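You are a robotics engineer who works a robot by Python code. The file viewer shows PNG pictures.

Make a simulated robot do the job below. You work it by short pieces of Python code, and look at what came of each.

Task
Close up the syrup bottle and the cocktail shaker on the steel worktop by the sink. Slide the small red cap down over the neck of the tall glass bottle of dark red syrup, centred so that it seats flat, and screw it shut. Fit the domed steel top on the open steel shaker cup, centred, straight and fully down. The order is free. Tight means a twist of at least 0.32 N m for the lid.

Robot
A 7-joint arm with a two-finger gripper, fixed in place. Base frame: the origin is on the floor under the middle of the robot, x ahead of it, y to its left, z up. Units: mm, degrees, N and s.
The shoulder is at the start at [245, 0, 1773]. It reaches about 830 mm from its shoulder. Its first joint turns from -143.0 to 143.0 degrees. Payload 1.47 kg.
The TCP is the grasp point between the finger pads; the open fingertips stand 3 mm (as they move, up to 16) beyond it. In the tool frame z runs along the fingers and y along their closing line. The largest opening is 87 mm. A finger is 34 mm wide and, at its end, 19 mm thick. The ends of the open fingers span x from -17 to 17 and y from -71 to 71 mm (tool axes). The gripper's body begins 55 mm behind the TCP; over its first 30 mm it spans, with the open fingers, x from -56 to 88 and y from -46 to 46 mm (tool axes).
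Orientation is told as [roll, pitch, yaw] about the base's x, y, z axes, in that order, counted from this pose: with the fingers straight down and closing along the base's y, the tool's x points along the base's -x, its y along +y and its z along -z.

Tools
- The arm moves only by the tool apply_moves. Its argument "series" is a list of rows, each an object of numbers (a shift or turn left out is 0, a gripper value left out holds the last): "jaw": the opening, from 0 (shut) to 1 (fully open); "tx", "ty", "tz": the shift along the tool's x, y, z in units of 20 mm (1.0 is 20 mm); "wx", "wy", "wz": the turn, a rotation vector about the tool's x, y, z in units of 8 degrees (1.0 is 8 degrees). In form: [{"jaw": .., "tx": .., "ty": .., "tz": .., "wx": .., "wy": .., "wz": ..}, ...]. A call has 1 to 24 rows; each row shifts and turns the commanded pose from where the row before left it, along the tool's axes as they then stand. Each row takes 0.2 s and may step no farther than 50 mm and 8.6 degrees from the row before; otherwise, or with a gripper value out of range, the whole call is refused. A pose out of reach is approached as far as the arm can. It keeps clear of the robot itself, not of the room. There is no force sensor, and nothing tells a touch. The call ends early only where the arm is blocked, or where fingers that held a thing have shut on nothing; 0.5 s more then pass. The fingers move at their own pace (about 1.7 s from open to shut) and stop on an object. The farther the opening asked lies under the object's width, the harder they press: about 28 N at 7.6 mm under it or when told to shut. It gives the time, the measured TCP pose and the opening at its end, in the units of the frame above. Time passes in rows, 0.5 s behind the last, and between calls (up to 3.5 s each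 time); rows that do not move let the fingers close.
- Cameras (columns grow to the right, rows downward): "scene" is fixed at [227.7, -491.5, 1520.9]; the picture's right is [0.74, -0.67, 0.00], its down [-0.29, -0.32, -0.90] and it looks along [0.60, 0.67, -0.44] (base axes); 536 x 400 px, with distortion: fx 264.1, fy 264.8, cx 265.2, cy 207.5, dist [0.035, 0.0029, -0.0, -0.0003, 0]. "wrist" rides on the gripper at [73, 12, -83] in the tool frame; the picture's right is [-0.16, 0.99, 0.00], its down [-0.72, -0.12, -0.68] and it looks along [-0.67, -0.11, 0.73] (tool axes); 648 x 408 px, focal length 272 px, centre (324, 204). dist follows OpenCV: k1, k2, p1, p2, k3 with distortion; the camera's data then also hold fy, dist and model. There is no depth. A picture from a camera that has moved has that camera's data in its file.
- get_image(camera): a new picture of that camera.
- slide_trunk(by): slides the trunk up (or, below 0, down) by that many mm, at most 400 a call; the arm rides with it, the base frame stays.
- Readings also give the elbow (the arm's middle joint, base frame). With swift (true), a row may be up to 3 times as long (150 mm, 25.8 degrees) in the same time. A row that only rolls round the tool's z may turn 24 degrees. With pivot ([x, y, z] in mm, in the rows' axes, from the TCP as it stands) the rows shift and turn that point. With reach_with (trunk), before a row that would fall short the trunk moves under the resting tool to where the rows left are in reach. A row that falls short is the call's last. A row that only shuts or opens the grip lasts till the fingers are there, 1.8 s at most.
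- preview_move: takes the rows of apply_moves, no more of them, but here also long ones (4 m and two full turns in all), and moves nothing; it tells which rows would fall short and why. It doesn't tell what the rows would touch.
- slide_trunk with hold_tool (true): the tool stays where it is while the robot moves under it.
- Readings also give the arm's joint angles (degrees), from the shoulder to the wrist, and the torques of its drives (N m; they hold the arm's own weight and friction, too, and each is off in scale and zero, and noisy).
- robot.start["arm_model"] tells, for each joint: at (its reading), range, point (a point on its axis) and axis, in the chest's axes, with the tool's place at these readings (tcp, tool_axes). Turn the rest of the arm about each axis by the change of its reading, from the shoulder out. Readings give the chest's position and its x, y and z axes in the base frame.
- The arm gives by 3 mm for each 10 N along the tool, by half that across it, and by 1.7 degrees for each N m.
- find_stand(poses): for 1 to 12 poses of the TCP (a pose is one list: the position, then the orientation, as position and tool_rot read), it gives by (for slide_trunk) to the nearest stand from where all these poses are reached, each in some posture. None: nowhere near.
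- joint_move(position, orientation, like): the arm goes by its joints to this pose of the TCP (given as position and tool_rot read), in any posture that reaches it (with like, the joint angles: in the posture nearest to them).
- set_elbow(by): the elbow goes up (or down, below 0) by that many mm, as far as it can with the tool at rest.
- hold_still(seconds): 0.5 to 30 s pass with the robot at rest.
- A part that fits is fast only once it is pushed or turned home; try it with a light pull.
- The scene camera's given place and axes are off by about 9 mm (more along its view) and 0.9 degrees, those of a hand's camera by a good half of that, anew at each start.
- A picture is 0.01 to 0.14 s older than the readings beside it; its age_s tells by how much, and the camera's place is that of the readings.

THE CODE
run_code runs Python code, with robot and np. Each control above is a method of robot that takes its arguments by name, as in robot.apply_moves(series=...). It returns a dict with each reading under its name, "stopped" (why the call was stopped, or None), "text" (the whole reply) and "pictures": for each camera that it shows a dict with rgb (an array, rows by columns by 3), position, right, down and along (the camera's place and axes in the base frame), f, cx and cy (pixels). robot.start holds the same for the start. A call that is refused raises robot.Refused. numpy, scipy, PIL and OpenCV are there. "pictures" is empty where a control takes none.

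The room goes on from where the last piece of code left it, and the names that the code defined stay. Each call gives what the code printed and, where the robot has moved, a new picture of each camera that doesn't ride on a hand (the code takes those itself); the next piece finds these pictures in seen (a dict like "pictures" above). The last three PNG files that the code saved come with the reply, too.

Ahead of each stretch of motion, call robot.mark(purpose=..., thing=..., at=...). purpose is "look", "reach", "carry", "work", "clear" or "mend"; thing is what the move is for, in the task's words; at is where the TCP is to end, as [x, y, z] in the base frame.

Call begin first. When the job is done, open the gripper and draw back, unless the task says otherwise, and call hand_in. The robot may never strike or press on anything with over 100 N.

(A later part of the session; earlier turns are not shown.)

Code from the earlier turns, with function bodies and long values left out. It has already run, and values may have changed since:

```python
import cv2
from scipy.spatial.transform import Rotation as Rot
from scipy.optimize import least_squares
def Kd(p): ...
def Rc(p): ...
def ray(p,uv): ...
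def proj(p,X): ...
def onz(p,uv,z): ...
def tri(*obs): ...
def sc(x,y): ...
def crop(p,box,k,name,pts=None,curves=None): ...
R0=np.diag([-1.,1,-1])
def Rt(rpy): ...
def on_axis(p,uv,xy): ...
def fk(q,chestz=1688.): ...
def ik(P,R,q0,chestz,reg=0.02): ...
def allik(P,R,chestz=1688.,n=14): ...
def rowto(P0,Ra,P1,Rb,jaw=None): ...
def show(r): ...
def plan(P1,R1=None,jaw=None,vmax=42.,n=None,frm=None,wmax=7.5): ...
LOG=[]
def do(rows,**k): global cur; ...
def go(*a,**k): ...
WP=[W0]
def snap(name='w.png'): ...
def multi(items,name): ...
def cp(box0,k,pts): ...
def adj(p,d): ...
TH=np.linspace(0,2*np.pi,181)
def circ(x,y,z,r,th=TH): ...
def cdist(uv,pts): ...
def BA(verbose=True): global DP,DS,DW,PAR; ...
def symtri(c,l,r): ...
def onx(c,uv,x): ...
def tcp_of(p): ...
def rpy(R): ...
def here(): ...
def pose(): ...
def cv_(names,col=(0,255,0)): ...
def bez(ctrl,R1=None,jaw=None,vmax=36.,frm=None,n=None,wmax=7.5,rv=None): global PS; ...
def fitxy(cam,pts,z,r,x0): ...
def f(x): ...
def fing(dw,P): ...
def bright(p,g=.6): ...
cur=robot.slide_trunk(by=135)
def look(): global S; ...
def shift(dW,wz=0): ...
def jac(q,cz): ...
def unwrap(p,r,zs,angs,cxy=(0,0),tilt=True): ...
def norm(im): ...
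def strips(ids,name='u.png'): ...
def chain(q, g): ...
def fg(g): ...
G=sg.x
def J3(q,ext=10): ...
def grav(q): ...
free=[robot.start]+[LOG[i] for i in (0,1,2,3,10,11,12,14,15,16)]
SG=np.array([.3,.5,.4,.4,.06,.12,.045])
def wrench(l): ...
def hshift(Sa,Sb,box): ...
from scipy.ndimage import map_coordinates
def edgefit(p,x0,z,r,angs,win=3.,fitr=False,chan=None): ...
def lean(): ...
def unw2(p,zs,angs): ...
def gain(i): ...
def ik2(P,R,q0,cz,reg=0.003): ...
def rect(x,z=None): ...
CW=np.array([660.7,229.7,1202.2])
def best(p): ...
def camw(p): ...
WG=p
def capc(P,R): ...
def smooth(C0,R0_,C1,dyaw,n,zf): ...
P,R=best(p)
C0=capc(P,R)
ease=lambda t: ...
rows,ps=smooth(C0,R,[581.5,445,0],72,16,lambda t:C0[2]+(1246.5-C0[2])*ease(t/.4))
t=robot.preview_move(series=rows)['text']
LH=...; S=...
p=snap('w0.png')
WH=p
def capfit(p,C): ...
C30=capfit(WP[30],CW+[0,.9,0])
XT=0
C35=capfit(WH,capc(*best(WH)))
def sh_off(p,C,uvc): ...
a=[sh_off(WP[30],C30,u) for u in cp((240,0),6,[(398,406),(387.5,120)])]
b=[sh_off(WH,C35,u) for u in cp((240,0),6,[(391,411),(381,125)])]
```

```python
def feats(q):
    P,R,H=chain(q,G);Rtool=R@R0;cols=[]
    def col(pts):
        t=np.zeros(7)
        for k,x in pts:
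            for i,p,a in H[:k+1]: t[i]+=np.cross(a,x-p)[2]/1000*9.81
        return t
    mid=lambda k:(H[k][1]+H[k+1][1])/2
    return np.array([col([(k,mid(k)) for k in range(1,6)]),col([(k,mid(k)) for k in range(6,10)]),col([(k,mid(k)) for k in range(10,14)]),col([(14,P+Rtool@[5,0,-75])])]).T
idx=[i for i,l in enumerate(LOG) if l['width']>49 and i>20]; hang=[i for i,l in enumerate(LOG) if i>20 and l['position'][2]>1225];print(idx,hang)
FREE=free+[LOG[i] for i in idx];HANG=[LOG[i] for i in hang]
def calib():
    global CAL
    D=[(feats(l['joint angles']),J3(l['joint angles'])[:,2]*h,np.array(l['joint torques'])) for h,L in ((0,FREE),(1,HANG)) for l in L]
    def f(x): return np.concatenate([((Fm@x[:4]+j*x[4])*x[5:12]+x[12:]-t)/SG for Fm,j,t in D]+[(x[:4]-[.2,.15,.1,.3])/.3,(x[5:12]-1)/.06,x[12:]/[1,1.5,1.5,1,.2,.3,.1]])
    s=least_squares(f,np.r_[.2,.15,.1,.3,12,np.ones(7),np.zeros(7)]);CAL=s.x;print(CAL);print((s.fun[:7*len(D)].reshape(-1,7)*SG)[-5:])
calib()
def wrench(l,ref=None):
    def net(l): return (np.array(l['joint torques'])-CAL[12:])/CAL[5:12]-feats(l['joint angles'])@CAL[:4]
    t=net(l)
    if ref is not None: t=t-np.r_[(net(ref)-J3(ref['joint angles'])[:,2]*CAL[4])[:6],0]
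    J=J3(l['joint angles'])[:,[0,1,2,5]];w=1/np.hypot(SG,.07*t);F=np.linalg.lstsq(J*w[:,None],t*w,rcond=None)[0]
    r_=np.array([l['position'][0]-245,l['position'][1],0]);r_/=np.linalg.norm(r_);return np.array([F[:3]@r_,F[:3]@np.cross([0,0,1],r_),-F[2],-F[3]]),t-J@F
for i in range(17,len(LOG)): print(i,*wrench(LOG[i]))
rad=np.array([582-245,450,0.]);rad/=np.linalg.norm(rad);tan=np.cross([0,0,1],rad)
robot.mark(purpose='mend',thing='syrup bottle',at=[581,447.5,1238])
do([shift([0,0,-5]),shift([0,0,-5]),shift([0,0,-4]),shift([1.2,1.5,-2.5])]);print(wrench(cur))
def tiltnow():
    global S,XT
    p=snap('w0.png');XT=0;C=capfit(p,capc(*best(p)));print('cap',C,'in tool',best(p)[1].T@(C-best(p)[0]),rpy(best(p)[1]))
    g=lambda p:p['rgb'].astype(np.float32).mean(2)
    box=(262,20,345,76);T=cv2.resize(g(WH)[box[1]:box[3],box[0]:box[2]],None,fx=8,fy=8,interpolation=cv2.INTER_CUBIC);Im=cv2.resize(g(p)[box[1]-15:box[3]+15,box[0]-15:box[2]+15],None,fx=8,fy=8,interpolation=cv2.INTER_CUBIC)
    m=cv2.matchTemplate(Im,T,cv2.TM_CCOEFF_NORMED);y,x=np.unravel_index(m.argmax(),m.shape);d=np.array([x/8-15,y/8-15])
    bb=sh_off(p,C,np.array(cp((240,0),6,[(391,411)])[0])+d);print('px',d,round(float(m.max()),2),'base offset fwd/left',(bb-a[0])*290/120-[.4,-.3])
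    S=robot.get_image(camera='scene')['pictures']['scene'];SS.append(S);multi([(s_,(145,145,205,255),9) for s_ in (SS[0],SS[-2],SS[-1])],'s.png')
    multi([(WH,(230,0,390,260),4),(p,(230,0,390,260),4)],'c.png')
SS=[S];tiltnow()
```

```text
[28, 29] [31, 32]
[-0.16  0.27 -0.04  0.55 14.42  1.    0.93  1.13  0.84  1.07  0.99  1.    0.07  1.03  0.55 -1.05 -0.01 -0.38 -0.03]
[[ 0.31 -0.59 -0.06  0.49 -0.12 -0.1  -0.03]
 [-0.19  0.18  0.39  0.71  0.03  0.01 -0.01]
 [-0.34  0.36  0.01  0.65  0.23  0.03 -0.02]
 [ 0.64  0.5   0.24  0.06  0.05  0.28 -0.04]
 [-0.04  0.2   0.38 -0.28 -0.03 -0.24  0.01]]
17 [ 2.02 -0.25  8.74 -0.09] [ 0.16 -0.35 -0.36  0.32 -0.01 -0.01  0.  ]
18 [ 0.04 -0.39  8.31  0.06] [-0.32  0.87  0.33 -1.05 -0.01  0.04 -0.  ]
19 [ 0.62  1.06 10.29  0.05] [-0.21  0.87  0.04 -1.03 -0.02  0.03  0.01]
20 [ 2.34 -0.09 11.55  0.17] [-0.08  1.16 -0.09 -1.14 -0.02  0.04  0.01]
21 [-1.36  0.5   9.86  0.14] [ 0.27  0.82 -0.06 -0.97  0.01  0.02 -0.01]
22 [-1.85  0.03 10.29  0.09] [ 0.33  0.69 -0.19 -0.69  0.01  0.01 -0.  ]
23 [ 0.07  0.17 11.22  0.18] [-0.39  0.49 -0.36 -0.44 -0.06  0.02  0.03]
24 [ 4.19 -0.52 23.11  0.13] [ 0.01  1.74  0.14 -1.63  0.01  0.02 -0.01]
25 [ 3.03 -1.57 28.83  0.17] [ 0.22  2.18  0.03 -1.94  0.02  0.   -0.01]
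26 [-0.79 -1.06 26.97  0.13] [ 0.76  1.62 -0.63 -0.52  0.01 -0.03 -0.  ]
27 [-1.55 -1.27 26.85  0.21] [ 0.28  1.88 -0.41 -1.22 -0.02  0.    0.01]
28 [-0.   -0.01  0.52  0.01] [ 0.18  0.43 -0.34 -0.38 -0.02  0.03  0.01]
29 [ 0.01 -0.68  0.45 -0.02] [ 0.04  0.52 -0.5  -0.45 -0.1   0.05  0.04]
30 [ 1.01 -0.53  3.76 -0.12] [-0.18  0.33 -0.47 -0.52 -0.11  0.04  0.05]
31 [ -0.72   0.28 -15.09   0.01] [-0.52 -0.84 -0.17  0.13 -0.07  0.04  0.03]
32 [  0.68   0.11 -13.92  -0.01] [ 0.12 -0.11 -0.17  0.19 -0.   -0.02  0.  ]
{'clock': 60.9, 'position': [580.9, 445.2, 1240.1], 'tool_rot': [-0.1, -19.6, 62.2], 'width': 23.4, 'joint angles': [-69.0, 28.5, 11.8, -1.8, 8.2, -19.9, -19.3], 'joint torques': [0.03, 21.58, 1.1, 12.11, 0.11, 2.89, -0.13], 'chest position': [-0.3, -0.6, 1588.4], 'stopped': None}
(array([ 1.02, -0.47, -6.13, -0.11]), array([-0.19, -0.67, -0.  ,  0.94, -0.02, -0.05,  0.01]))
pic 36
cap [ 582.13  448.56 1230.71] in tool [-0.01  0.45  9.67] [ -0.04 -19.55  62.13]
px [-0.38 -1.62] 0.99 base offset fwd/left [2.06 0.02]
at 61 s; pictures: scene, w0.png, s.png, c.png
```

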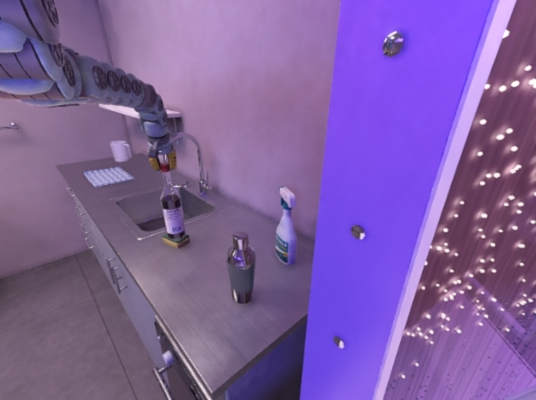

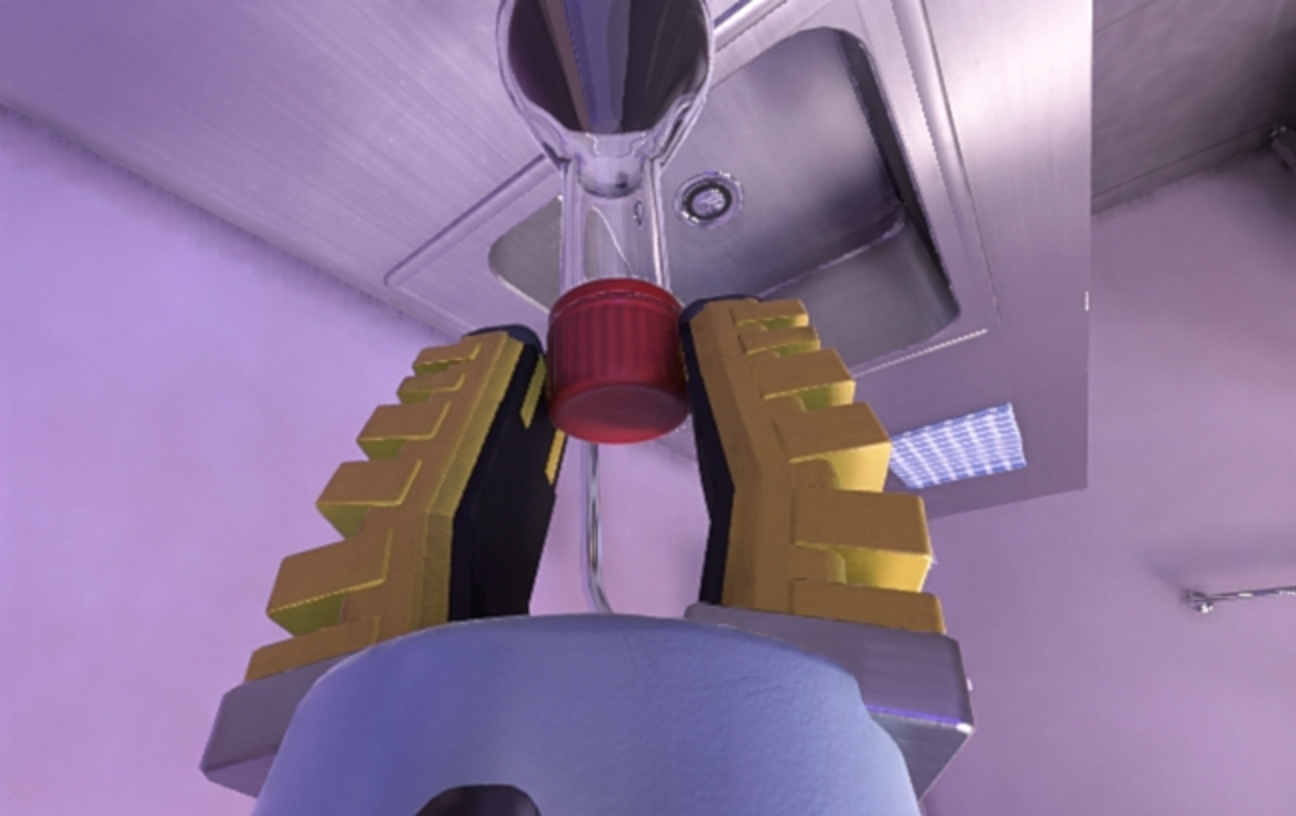

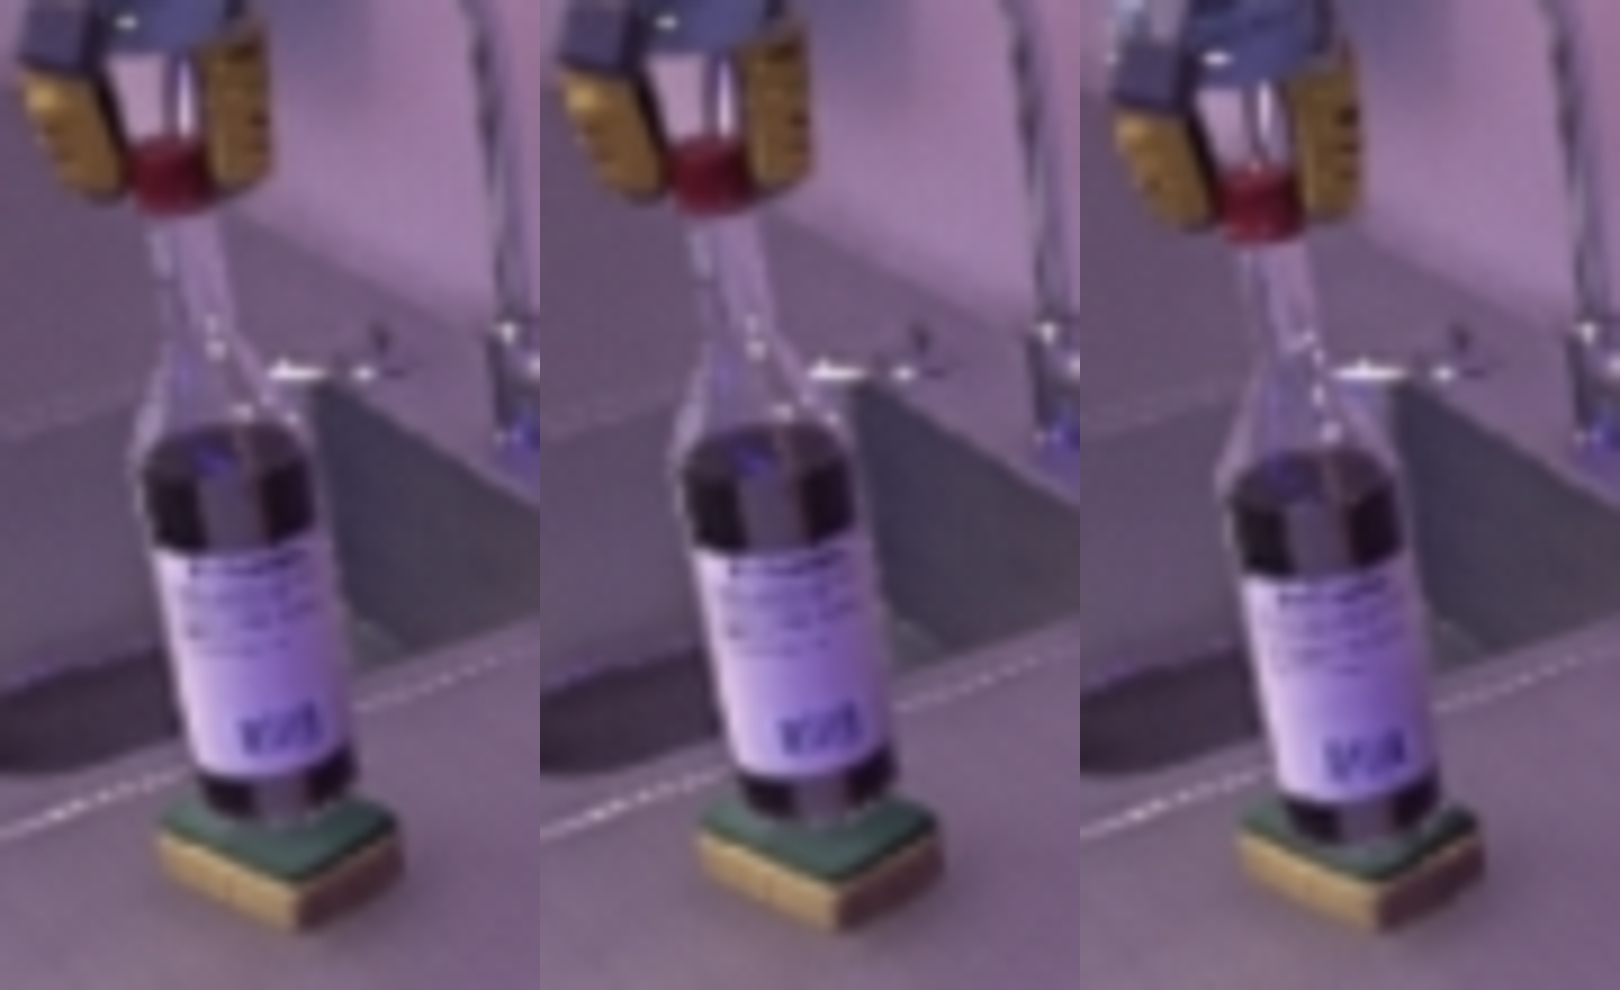

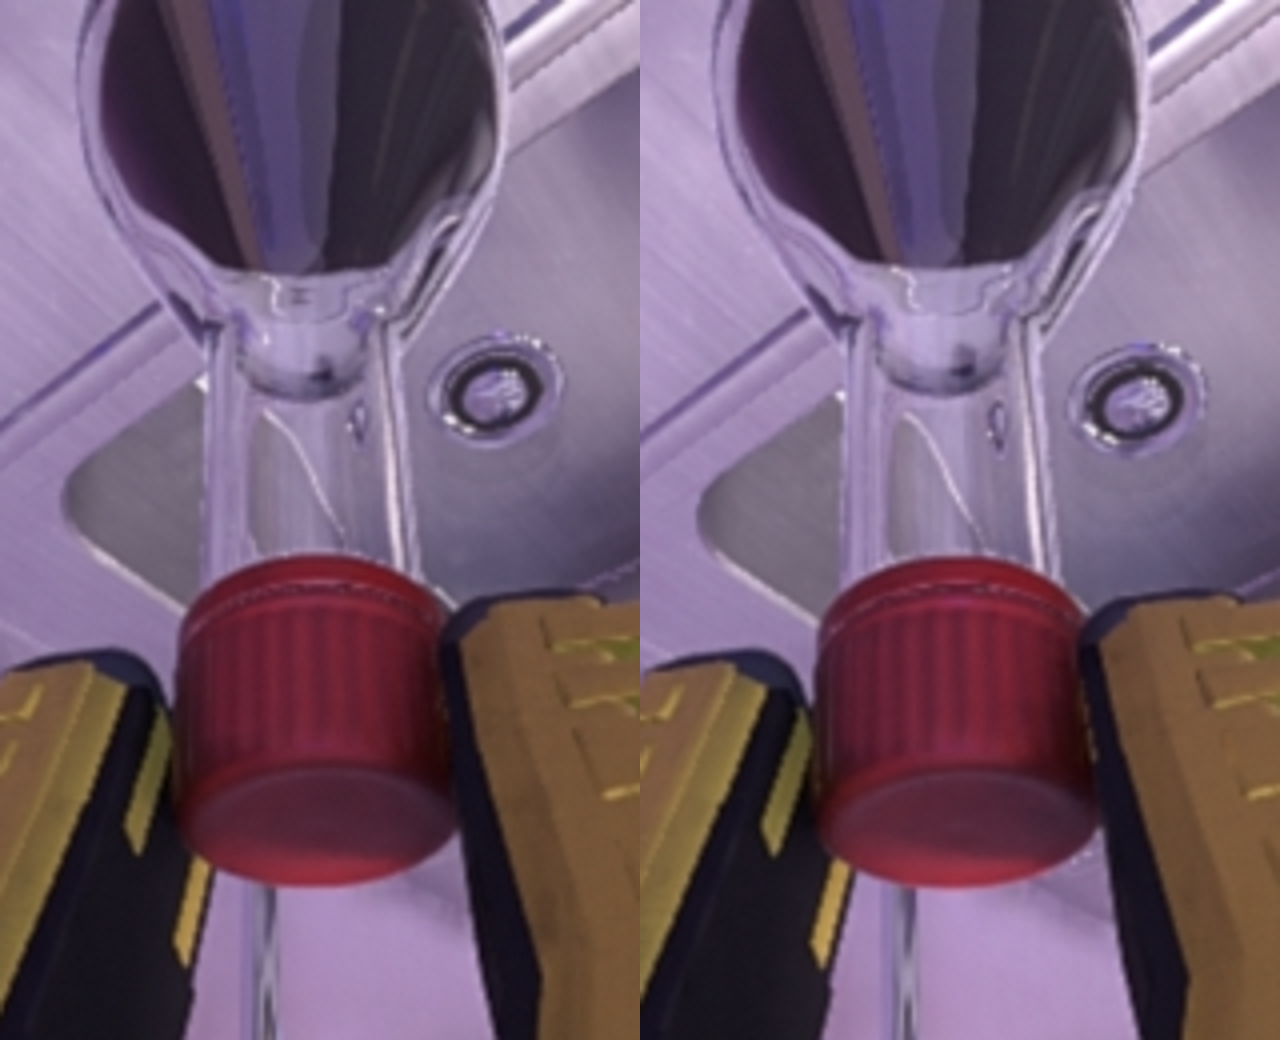

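```python
robot.mark(purpose='work',thing='small red cap',at=[581.5,446.5,1239])
do([shift(np.r_[0,0,-3]-.33*rad)]*3);print(wrench(cur),wrench(cur,LH)[0]);tiltnow()
```

```text
{'clock': 61.8, 'position': [582.3, 445.5, 1234.7], 'tool_rot': [-0.1, -20.0, 62.1], 'width': 24.6, 'joint angles': [-68.7, 28.2, 11.7, -1.9, 8.8, -19.5, -19.6], 'joint torques': [-0.08, 8.31, 0.6, 2.6, 0.01, 0.26, -0.12], 'chest position': [-0.4, -0.2, 1590.2], 'stopped': None}
(array([ 1.1 , -0.04,  3.23, -0.09]), array([-0.08, -0.75,  0.11,  0.59,  0.01, -0.04,  0.  ])) [ 0.48 -0.16  2.82 -0.09]
pic 37
cap [ 583.76  448.31 1226.36] in tool [0.01 0.43 9.31] [ -0.13 -19.95  62.03]
px [ 0.12 -2.62] 0.99 base offset fwd/left [2.37 0.89]
at 62 s; pictures: scene, w0.png, s.png, c.png
```

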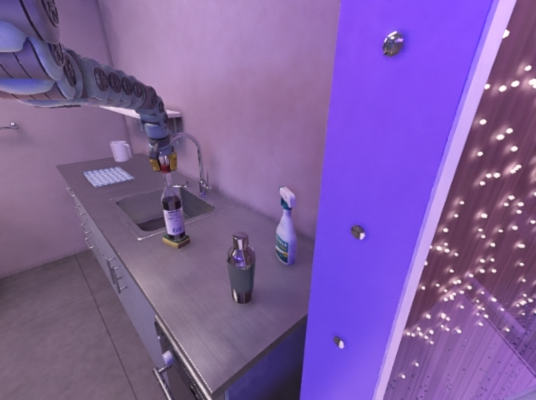

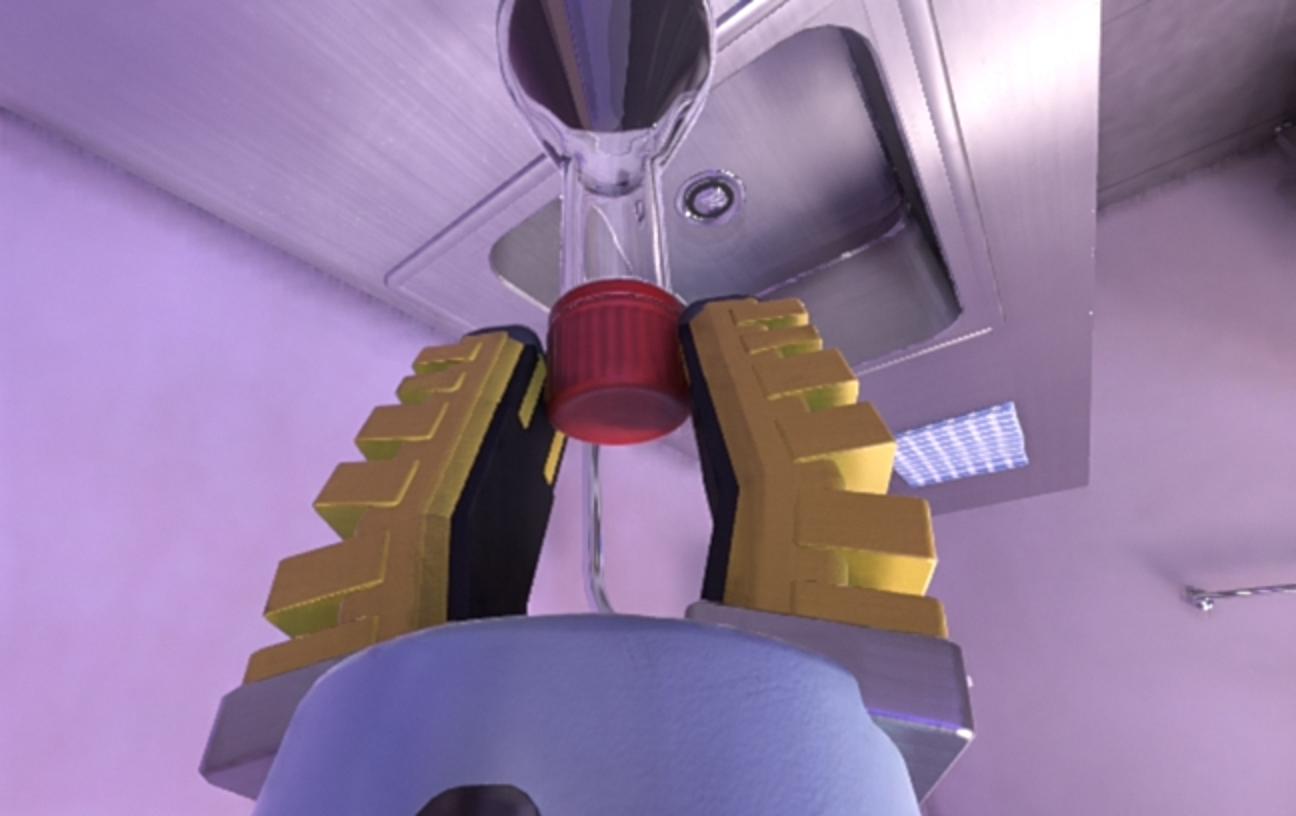

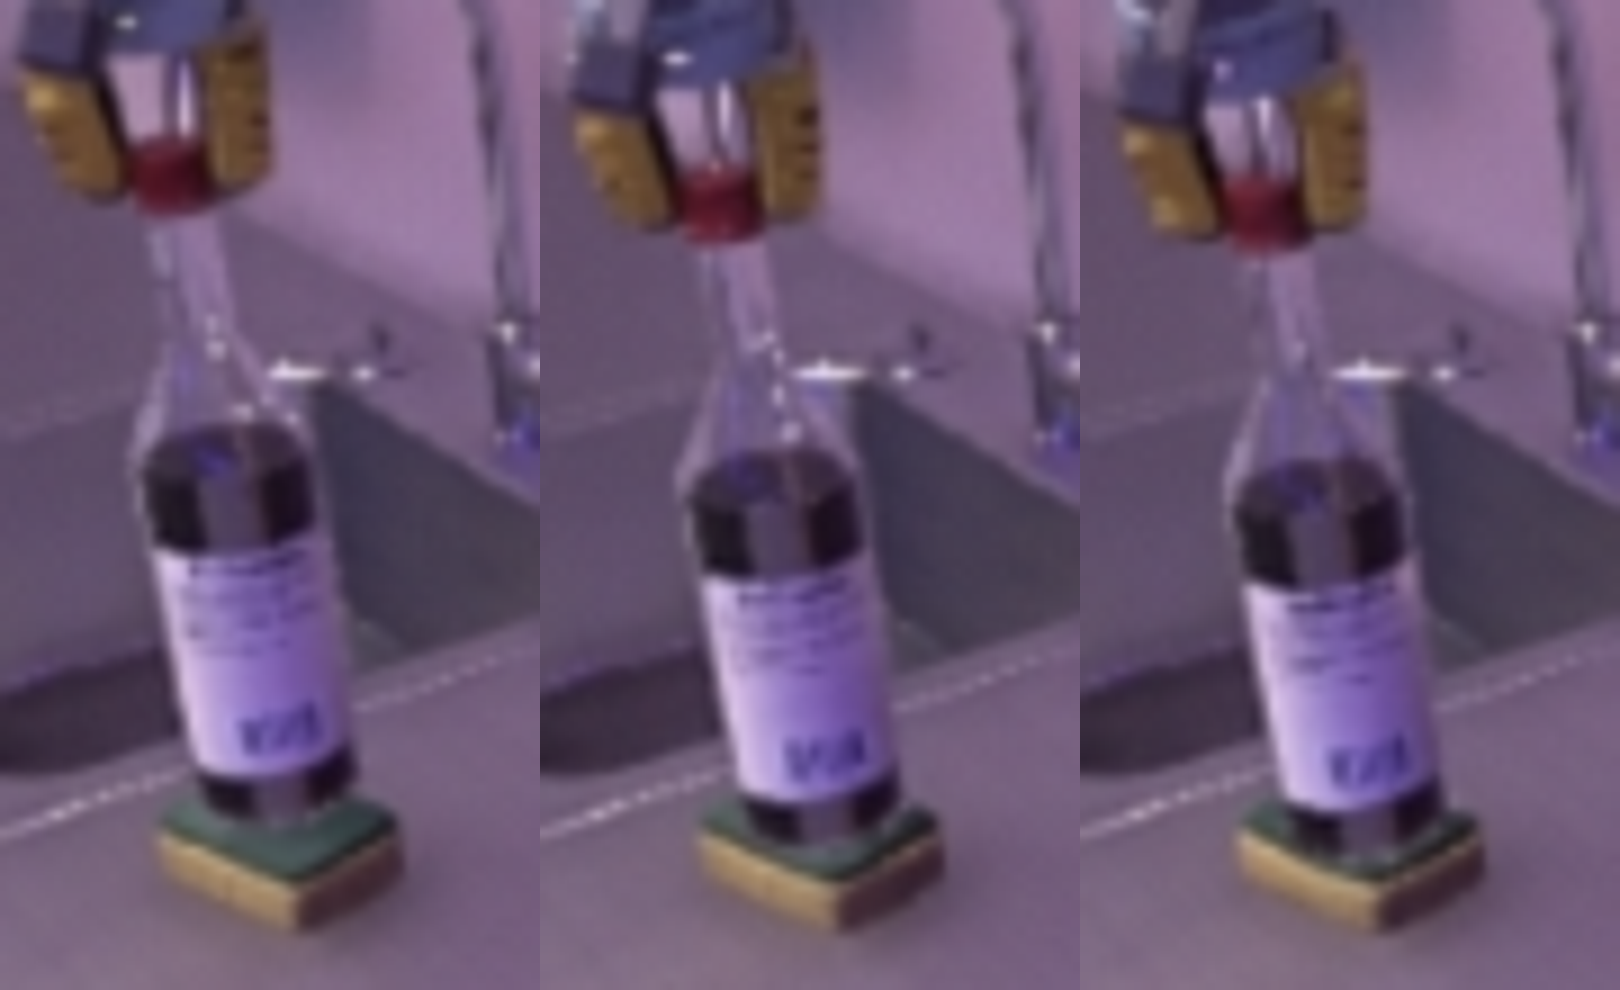

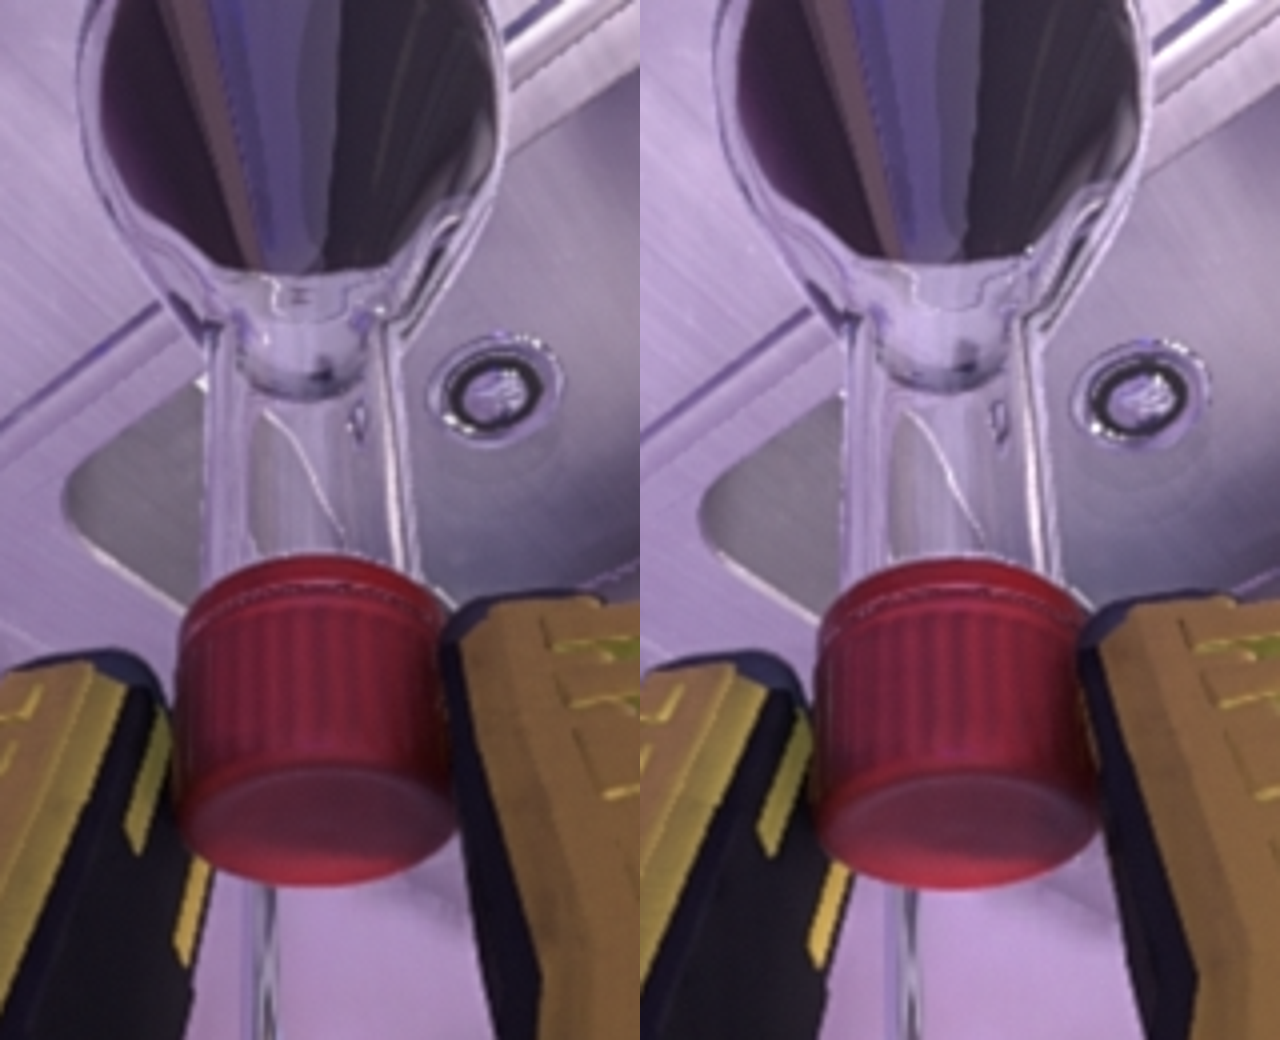

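```python
def twist(deg,dW=(0,0,0)):
    R=Rt(cur['tool_rot']);w=R.T@np.array([0,0,-deg])/8;d=R.T@np.array(dW,float)/20
    return dict(tx=float(d[0]),ty=float(d[1]),tz=float(d[2]),wx=float(w[0]),wy=float(w[1]),wz=float(w[2]))
PV=[0,0.4,9.2]
rows=[shift(np.r_[0,0,-3.5]-.5*rad)]*3
t=robot.preview_move(series=rows+[twist(25)])['text'];print(t)
if t.startswith('every'):
    robot.mark(purpose='work',thing='small red cap',at=[582.5,446,1230])
    do(rows);print(wrench(cur),wrench(cur,LH)[0]);tiltnow()
    w_=wrench(cur,LH)[0]
    if not cur['stopped'] and np.hypot(w_[0],w_[1])<1.6:
        do([twist(3)]*2,pivot=PV);print(wrench(cur),wrench(cur,LH)[0]);tiltnow()
```

```text
every row is in reach
{'clock': 62.6, 'position': [583.0, 445.8, 1230.4], 'tool_rot': [-0.3, -20.6, 62.1], 'width': 25.8, 'joint angles': [-68.3, 27.8, 11.4, -1.7, 9.2, -19.2, -19.5], 'joint torques': [-0.23, -4.91, 0.26, -9.26, -0.15, -2.66, -0.15], 'chest position': [-0.1, -0.0, 1590.2], 'stopped': None}
(array([ 1.06,  0.28, 13.48, -0.11]), array([-0.04,  0.77,  0.43, -1.37,  0.04,  0.04, -0.02])) [ 0.34  0.15 12.89 -0.1 ]
pic 38
cap [ 583.83  448.78 1222.29] in tool [0.   0.27 8.9 ] [ -0.27 -20.58  62.03]
px [ 0.   -4.38] 0.98 base offset fwd/left [2.36 1.08]
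{'clock': 63.4, 'position': [583.1, 445.8, 1230.1], 'tool_rot': [-0.3, -20.8, 56.6], 'width': 26.1, 'joint angles': [-70.1, 28.0, 12.0, -2.0, 6.8, -18.7, -12.6], 'joint torques': [0.27, -3.97, 1.03, -9.05, -0.06, -2.49, 0.05], 'chest position': [-0.1, -0.0, 1590.1], 'stopped': None}
(array([ 1.13, -0.04, 13.02,  0.11]), array([ 0.07,  1.03,  0.4 , -1.62,  0.05,  0.05, -0.02])) [ 0.4  -0.16 12.42  0.11]
pic 39
cap [ 584.5   448.82 1221.43] in tool [0.03 0.25 8.82] [ -0.29 -20.74  56.55]
px [-0.75 -5.25] 0.95 base offset fwd/left [1.47 0.08]
at 63 s; pictures: scene, w0.png, s.png, c.png
```

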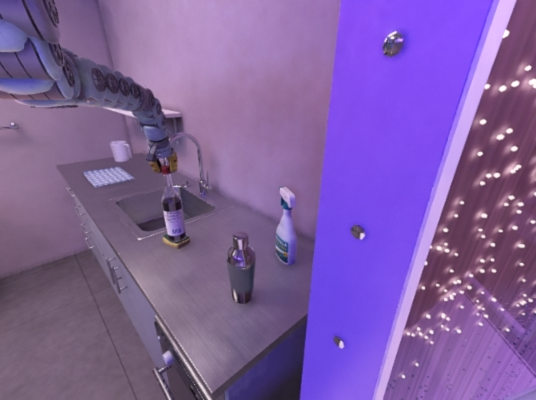

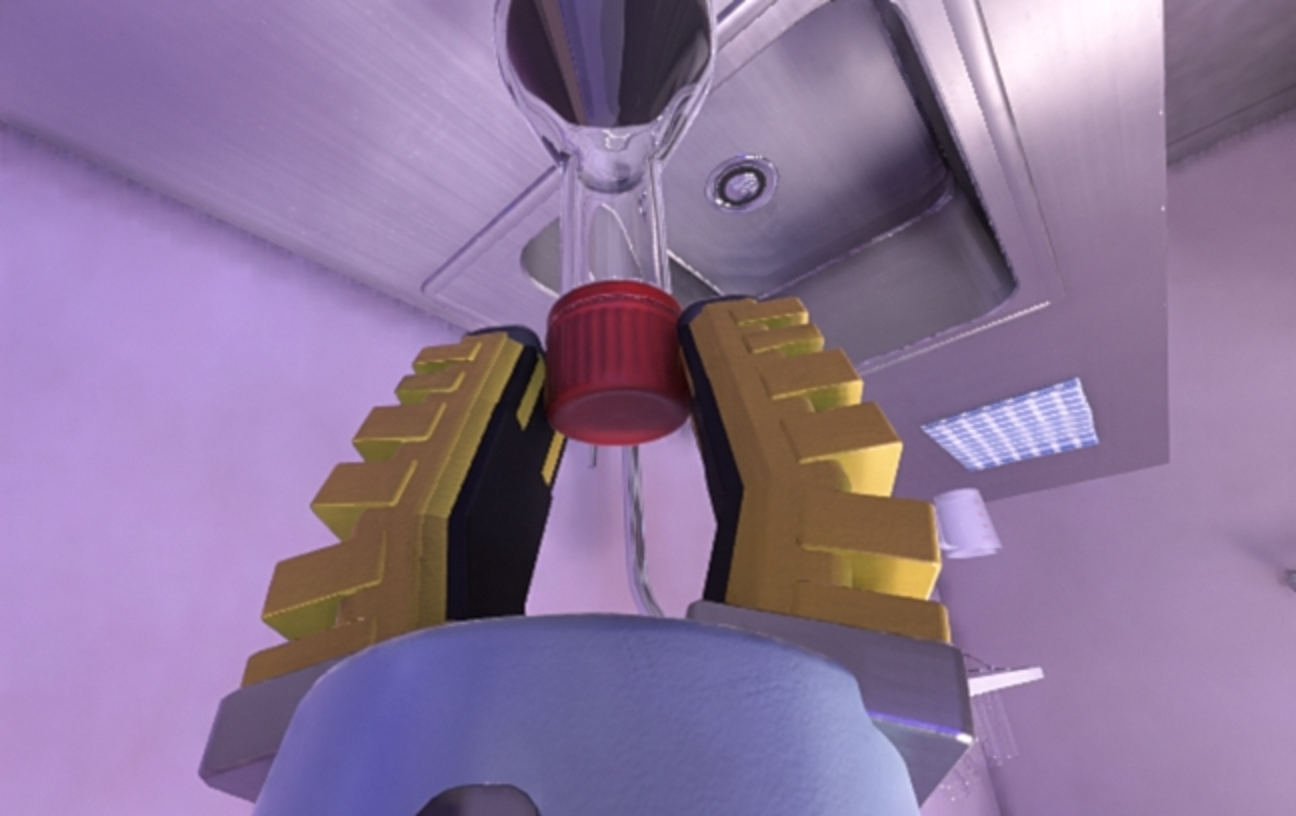

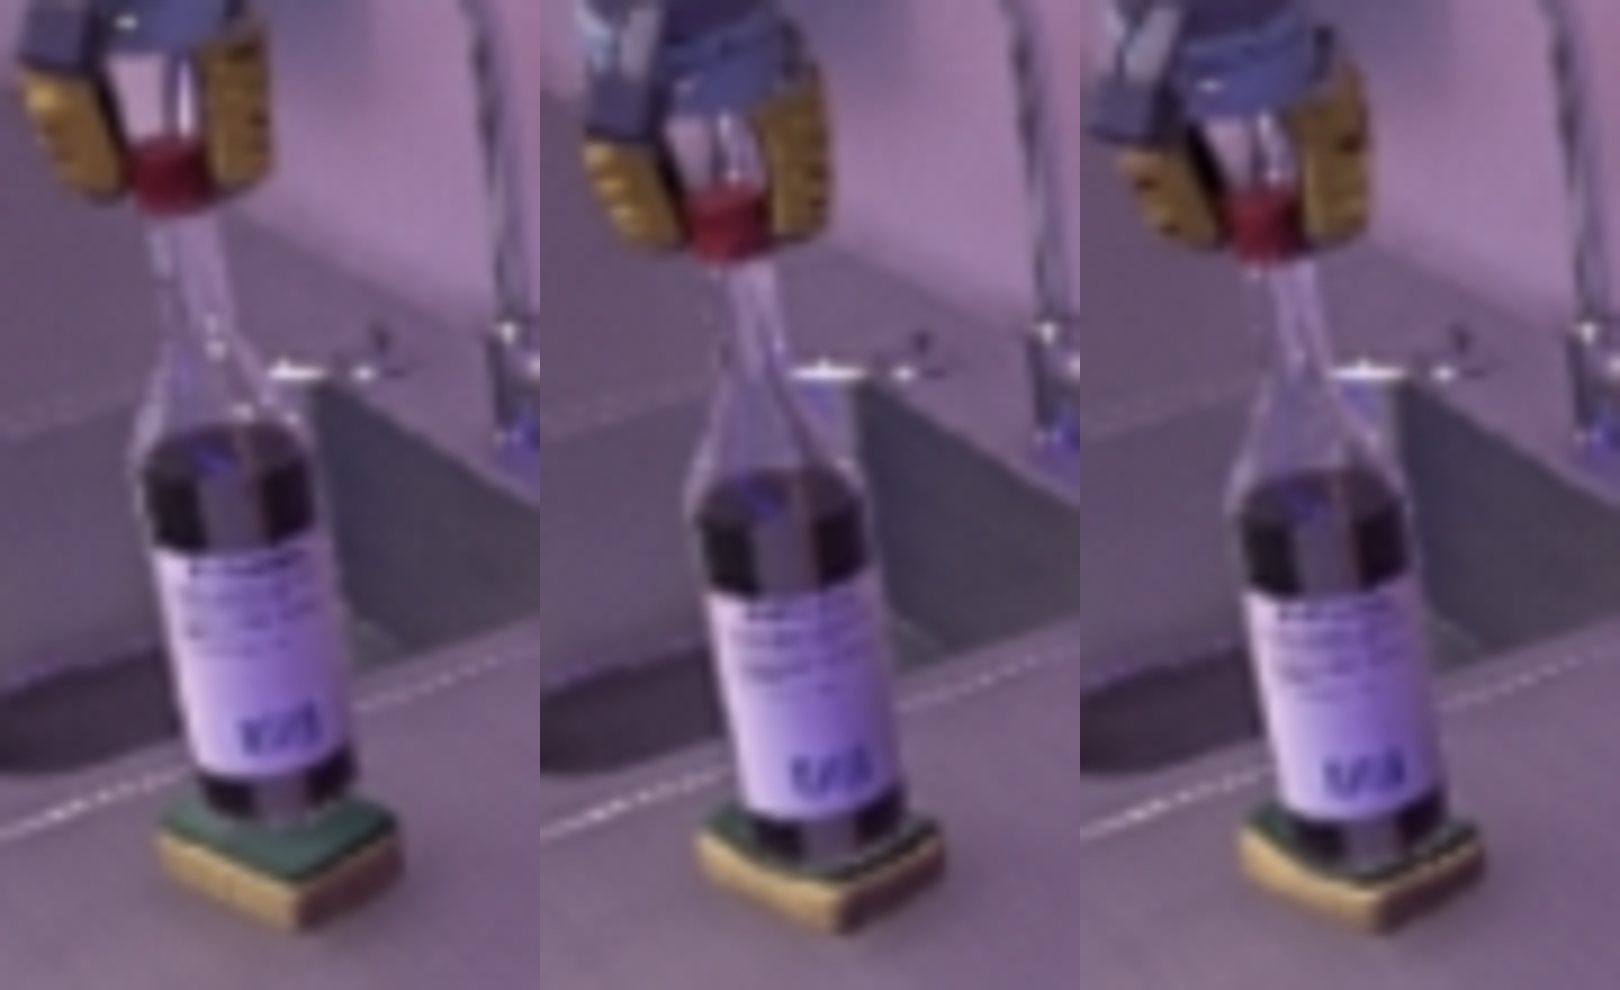

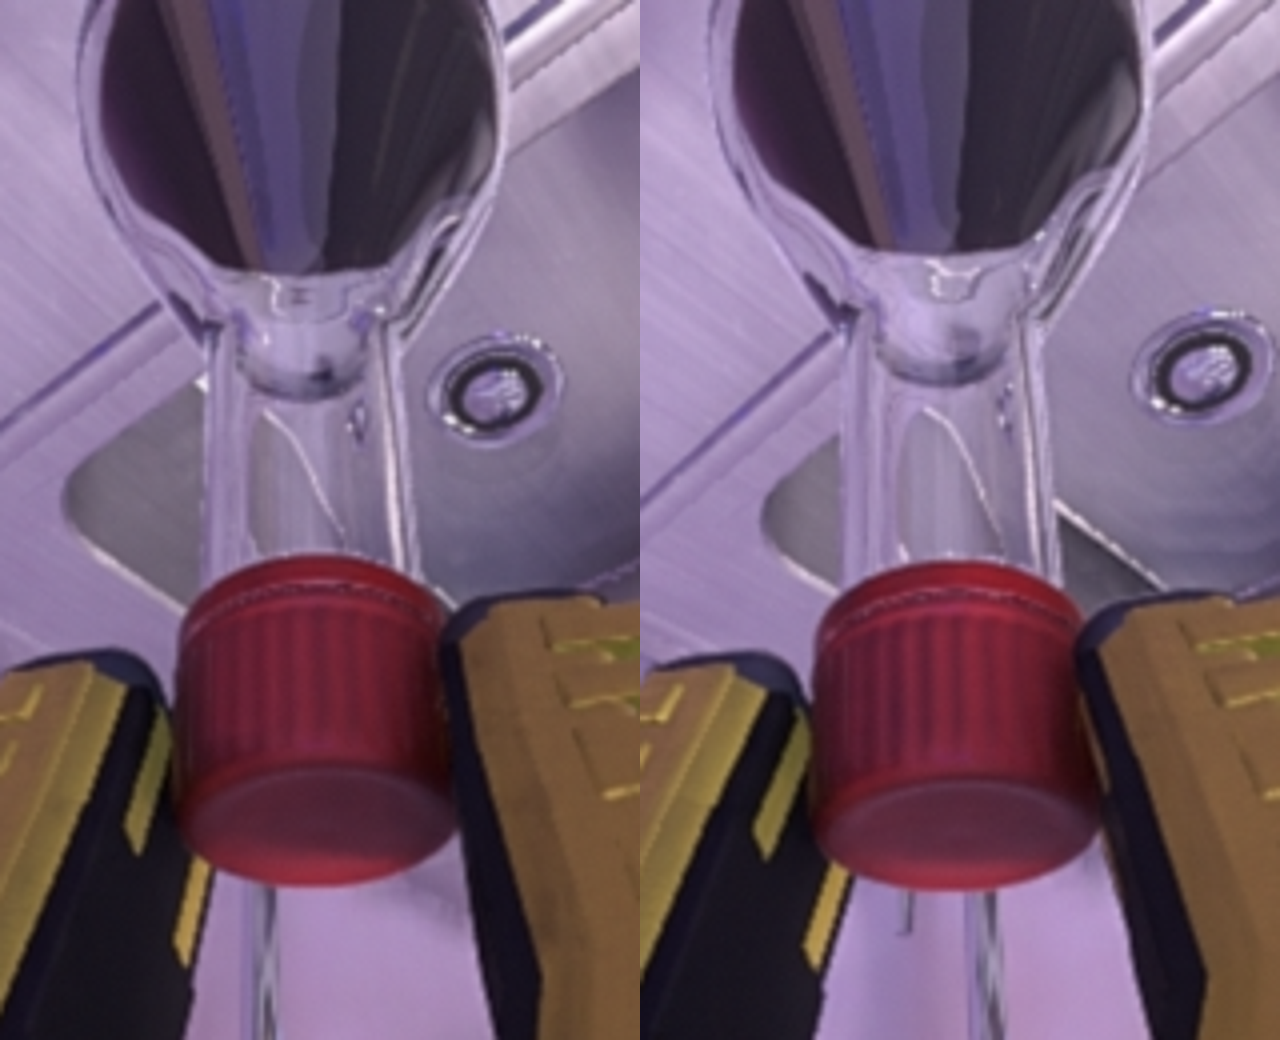

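```python
robot.mark(purpose='work',thing='small red cap',at=[582.5,446,1230])
for k in range(2):
    do([twist(3.5)]*2,pivot=PV);w_=wrench(cur,LH)[0];print(w_);tiltnow()
    if cur['stopped'] or w_[3]>.45 or np.hypot(w_[0],w_[1])>2: break
```

```text
{'clock': 64.1, 'position': [582.9, 446.2, 1229.9], 'tool_rot': [-0.3, -20.8, 49.8], 'width': 26.1, 'joint angles': [-71.5, 27.5, 12.0, -1.2, 4.0, -19.1, -3.1], 'joint torques': [0.11, -3.39, 0.77, -8.79, -0.12, -2.43, 0.15], 'chest position': [-0.1, -0.0, 1590.1], 'stopped': None}
[ 0.38 -0.47 12.07  0.18]
pic 40
cap [ 584.34  448.78 1221.62] in tool [0.04 0.32 8.78] [ -0.23 -20.78  49.71]
px [-1.5  -5.75] 0.91 base offset fwd/left [ 0.46 -0.85]
{'clock': 65.0, 'position': [581.7, 449.4, 1230.9], 'tool_rot': [-0.5, -20.9, 42.9], 'width': 26.1, 'joint angles': [-71.8, 26.8, 11.2, -0.1, 0.6, -20.0, 7.3], 'joint torques': [0.34, -2.18, 0.68, -8.33, 0.03, -2.47, 0.17], 'chest position': [-0.1, -0.0, 1590.1], 'stopped': None}
[-0.1  -0.39 11.01  0.2 ]
pic 41
cap [ 583.82  450.46 1222.43] in tool [0.04 0.19 8.87] [ -0.52 -20.86  42.91]
px [-0.62 -5.25] 0.86 base offset fwd/left [ 2.23 -0.78]
at 65 s; pictures: scene, w0.png, s.png, c.png
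```

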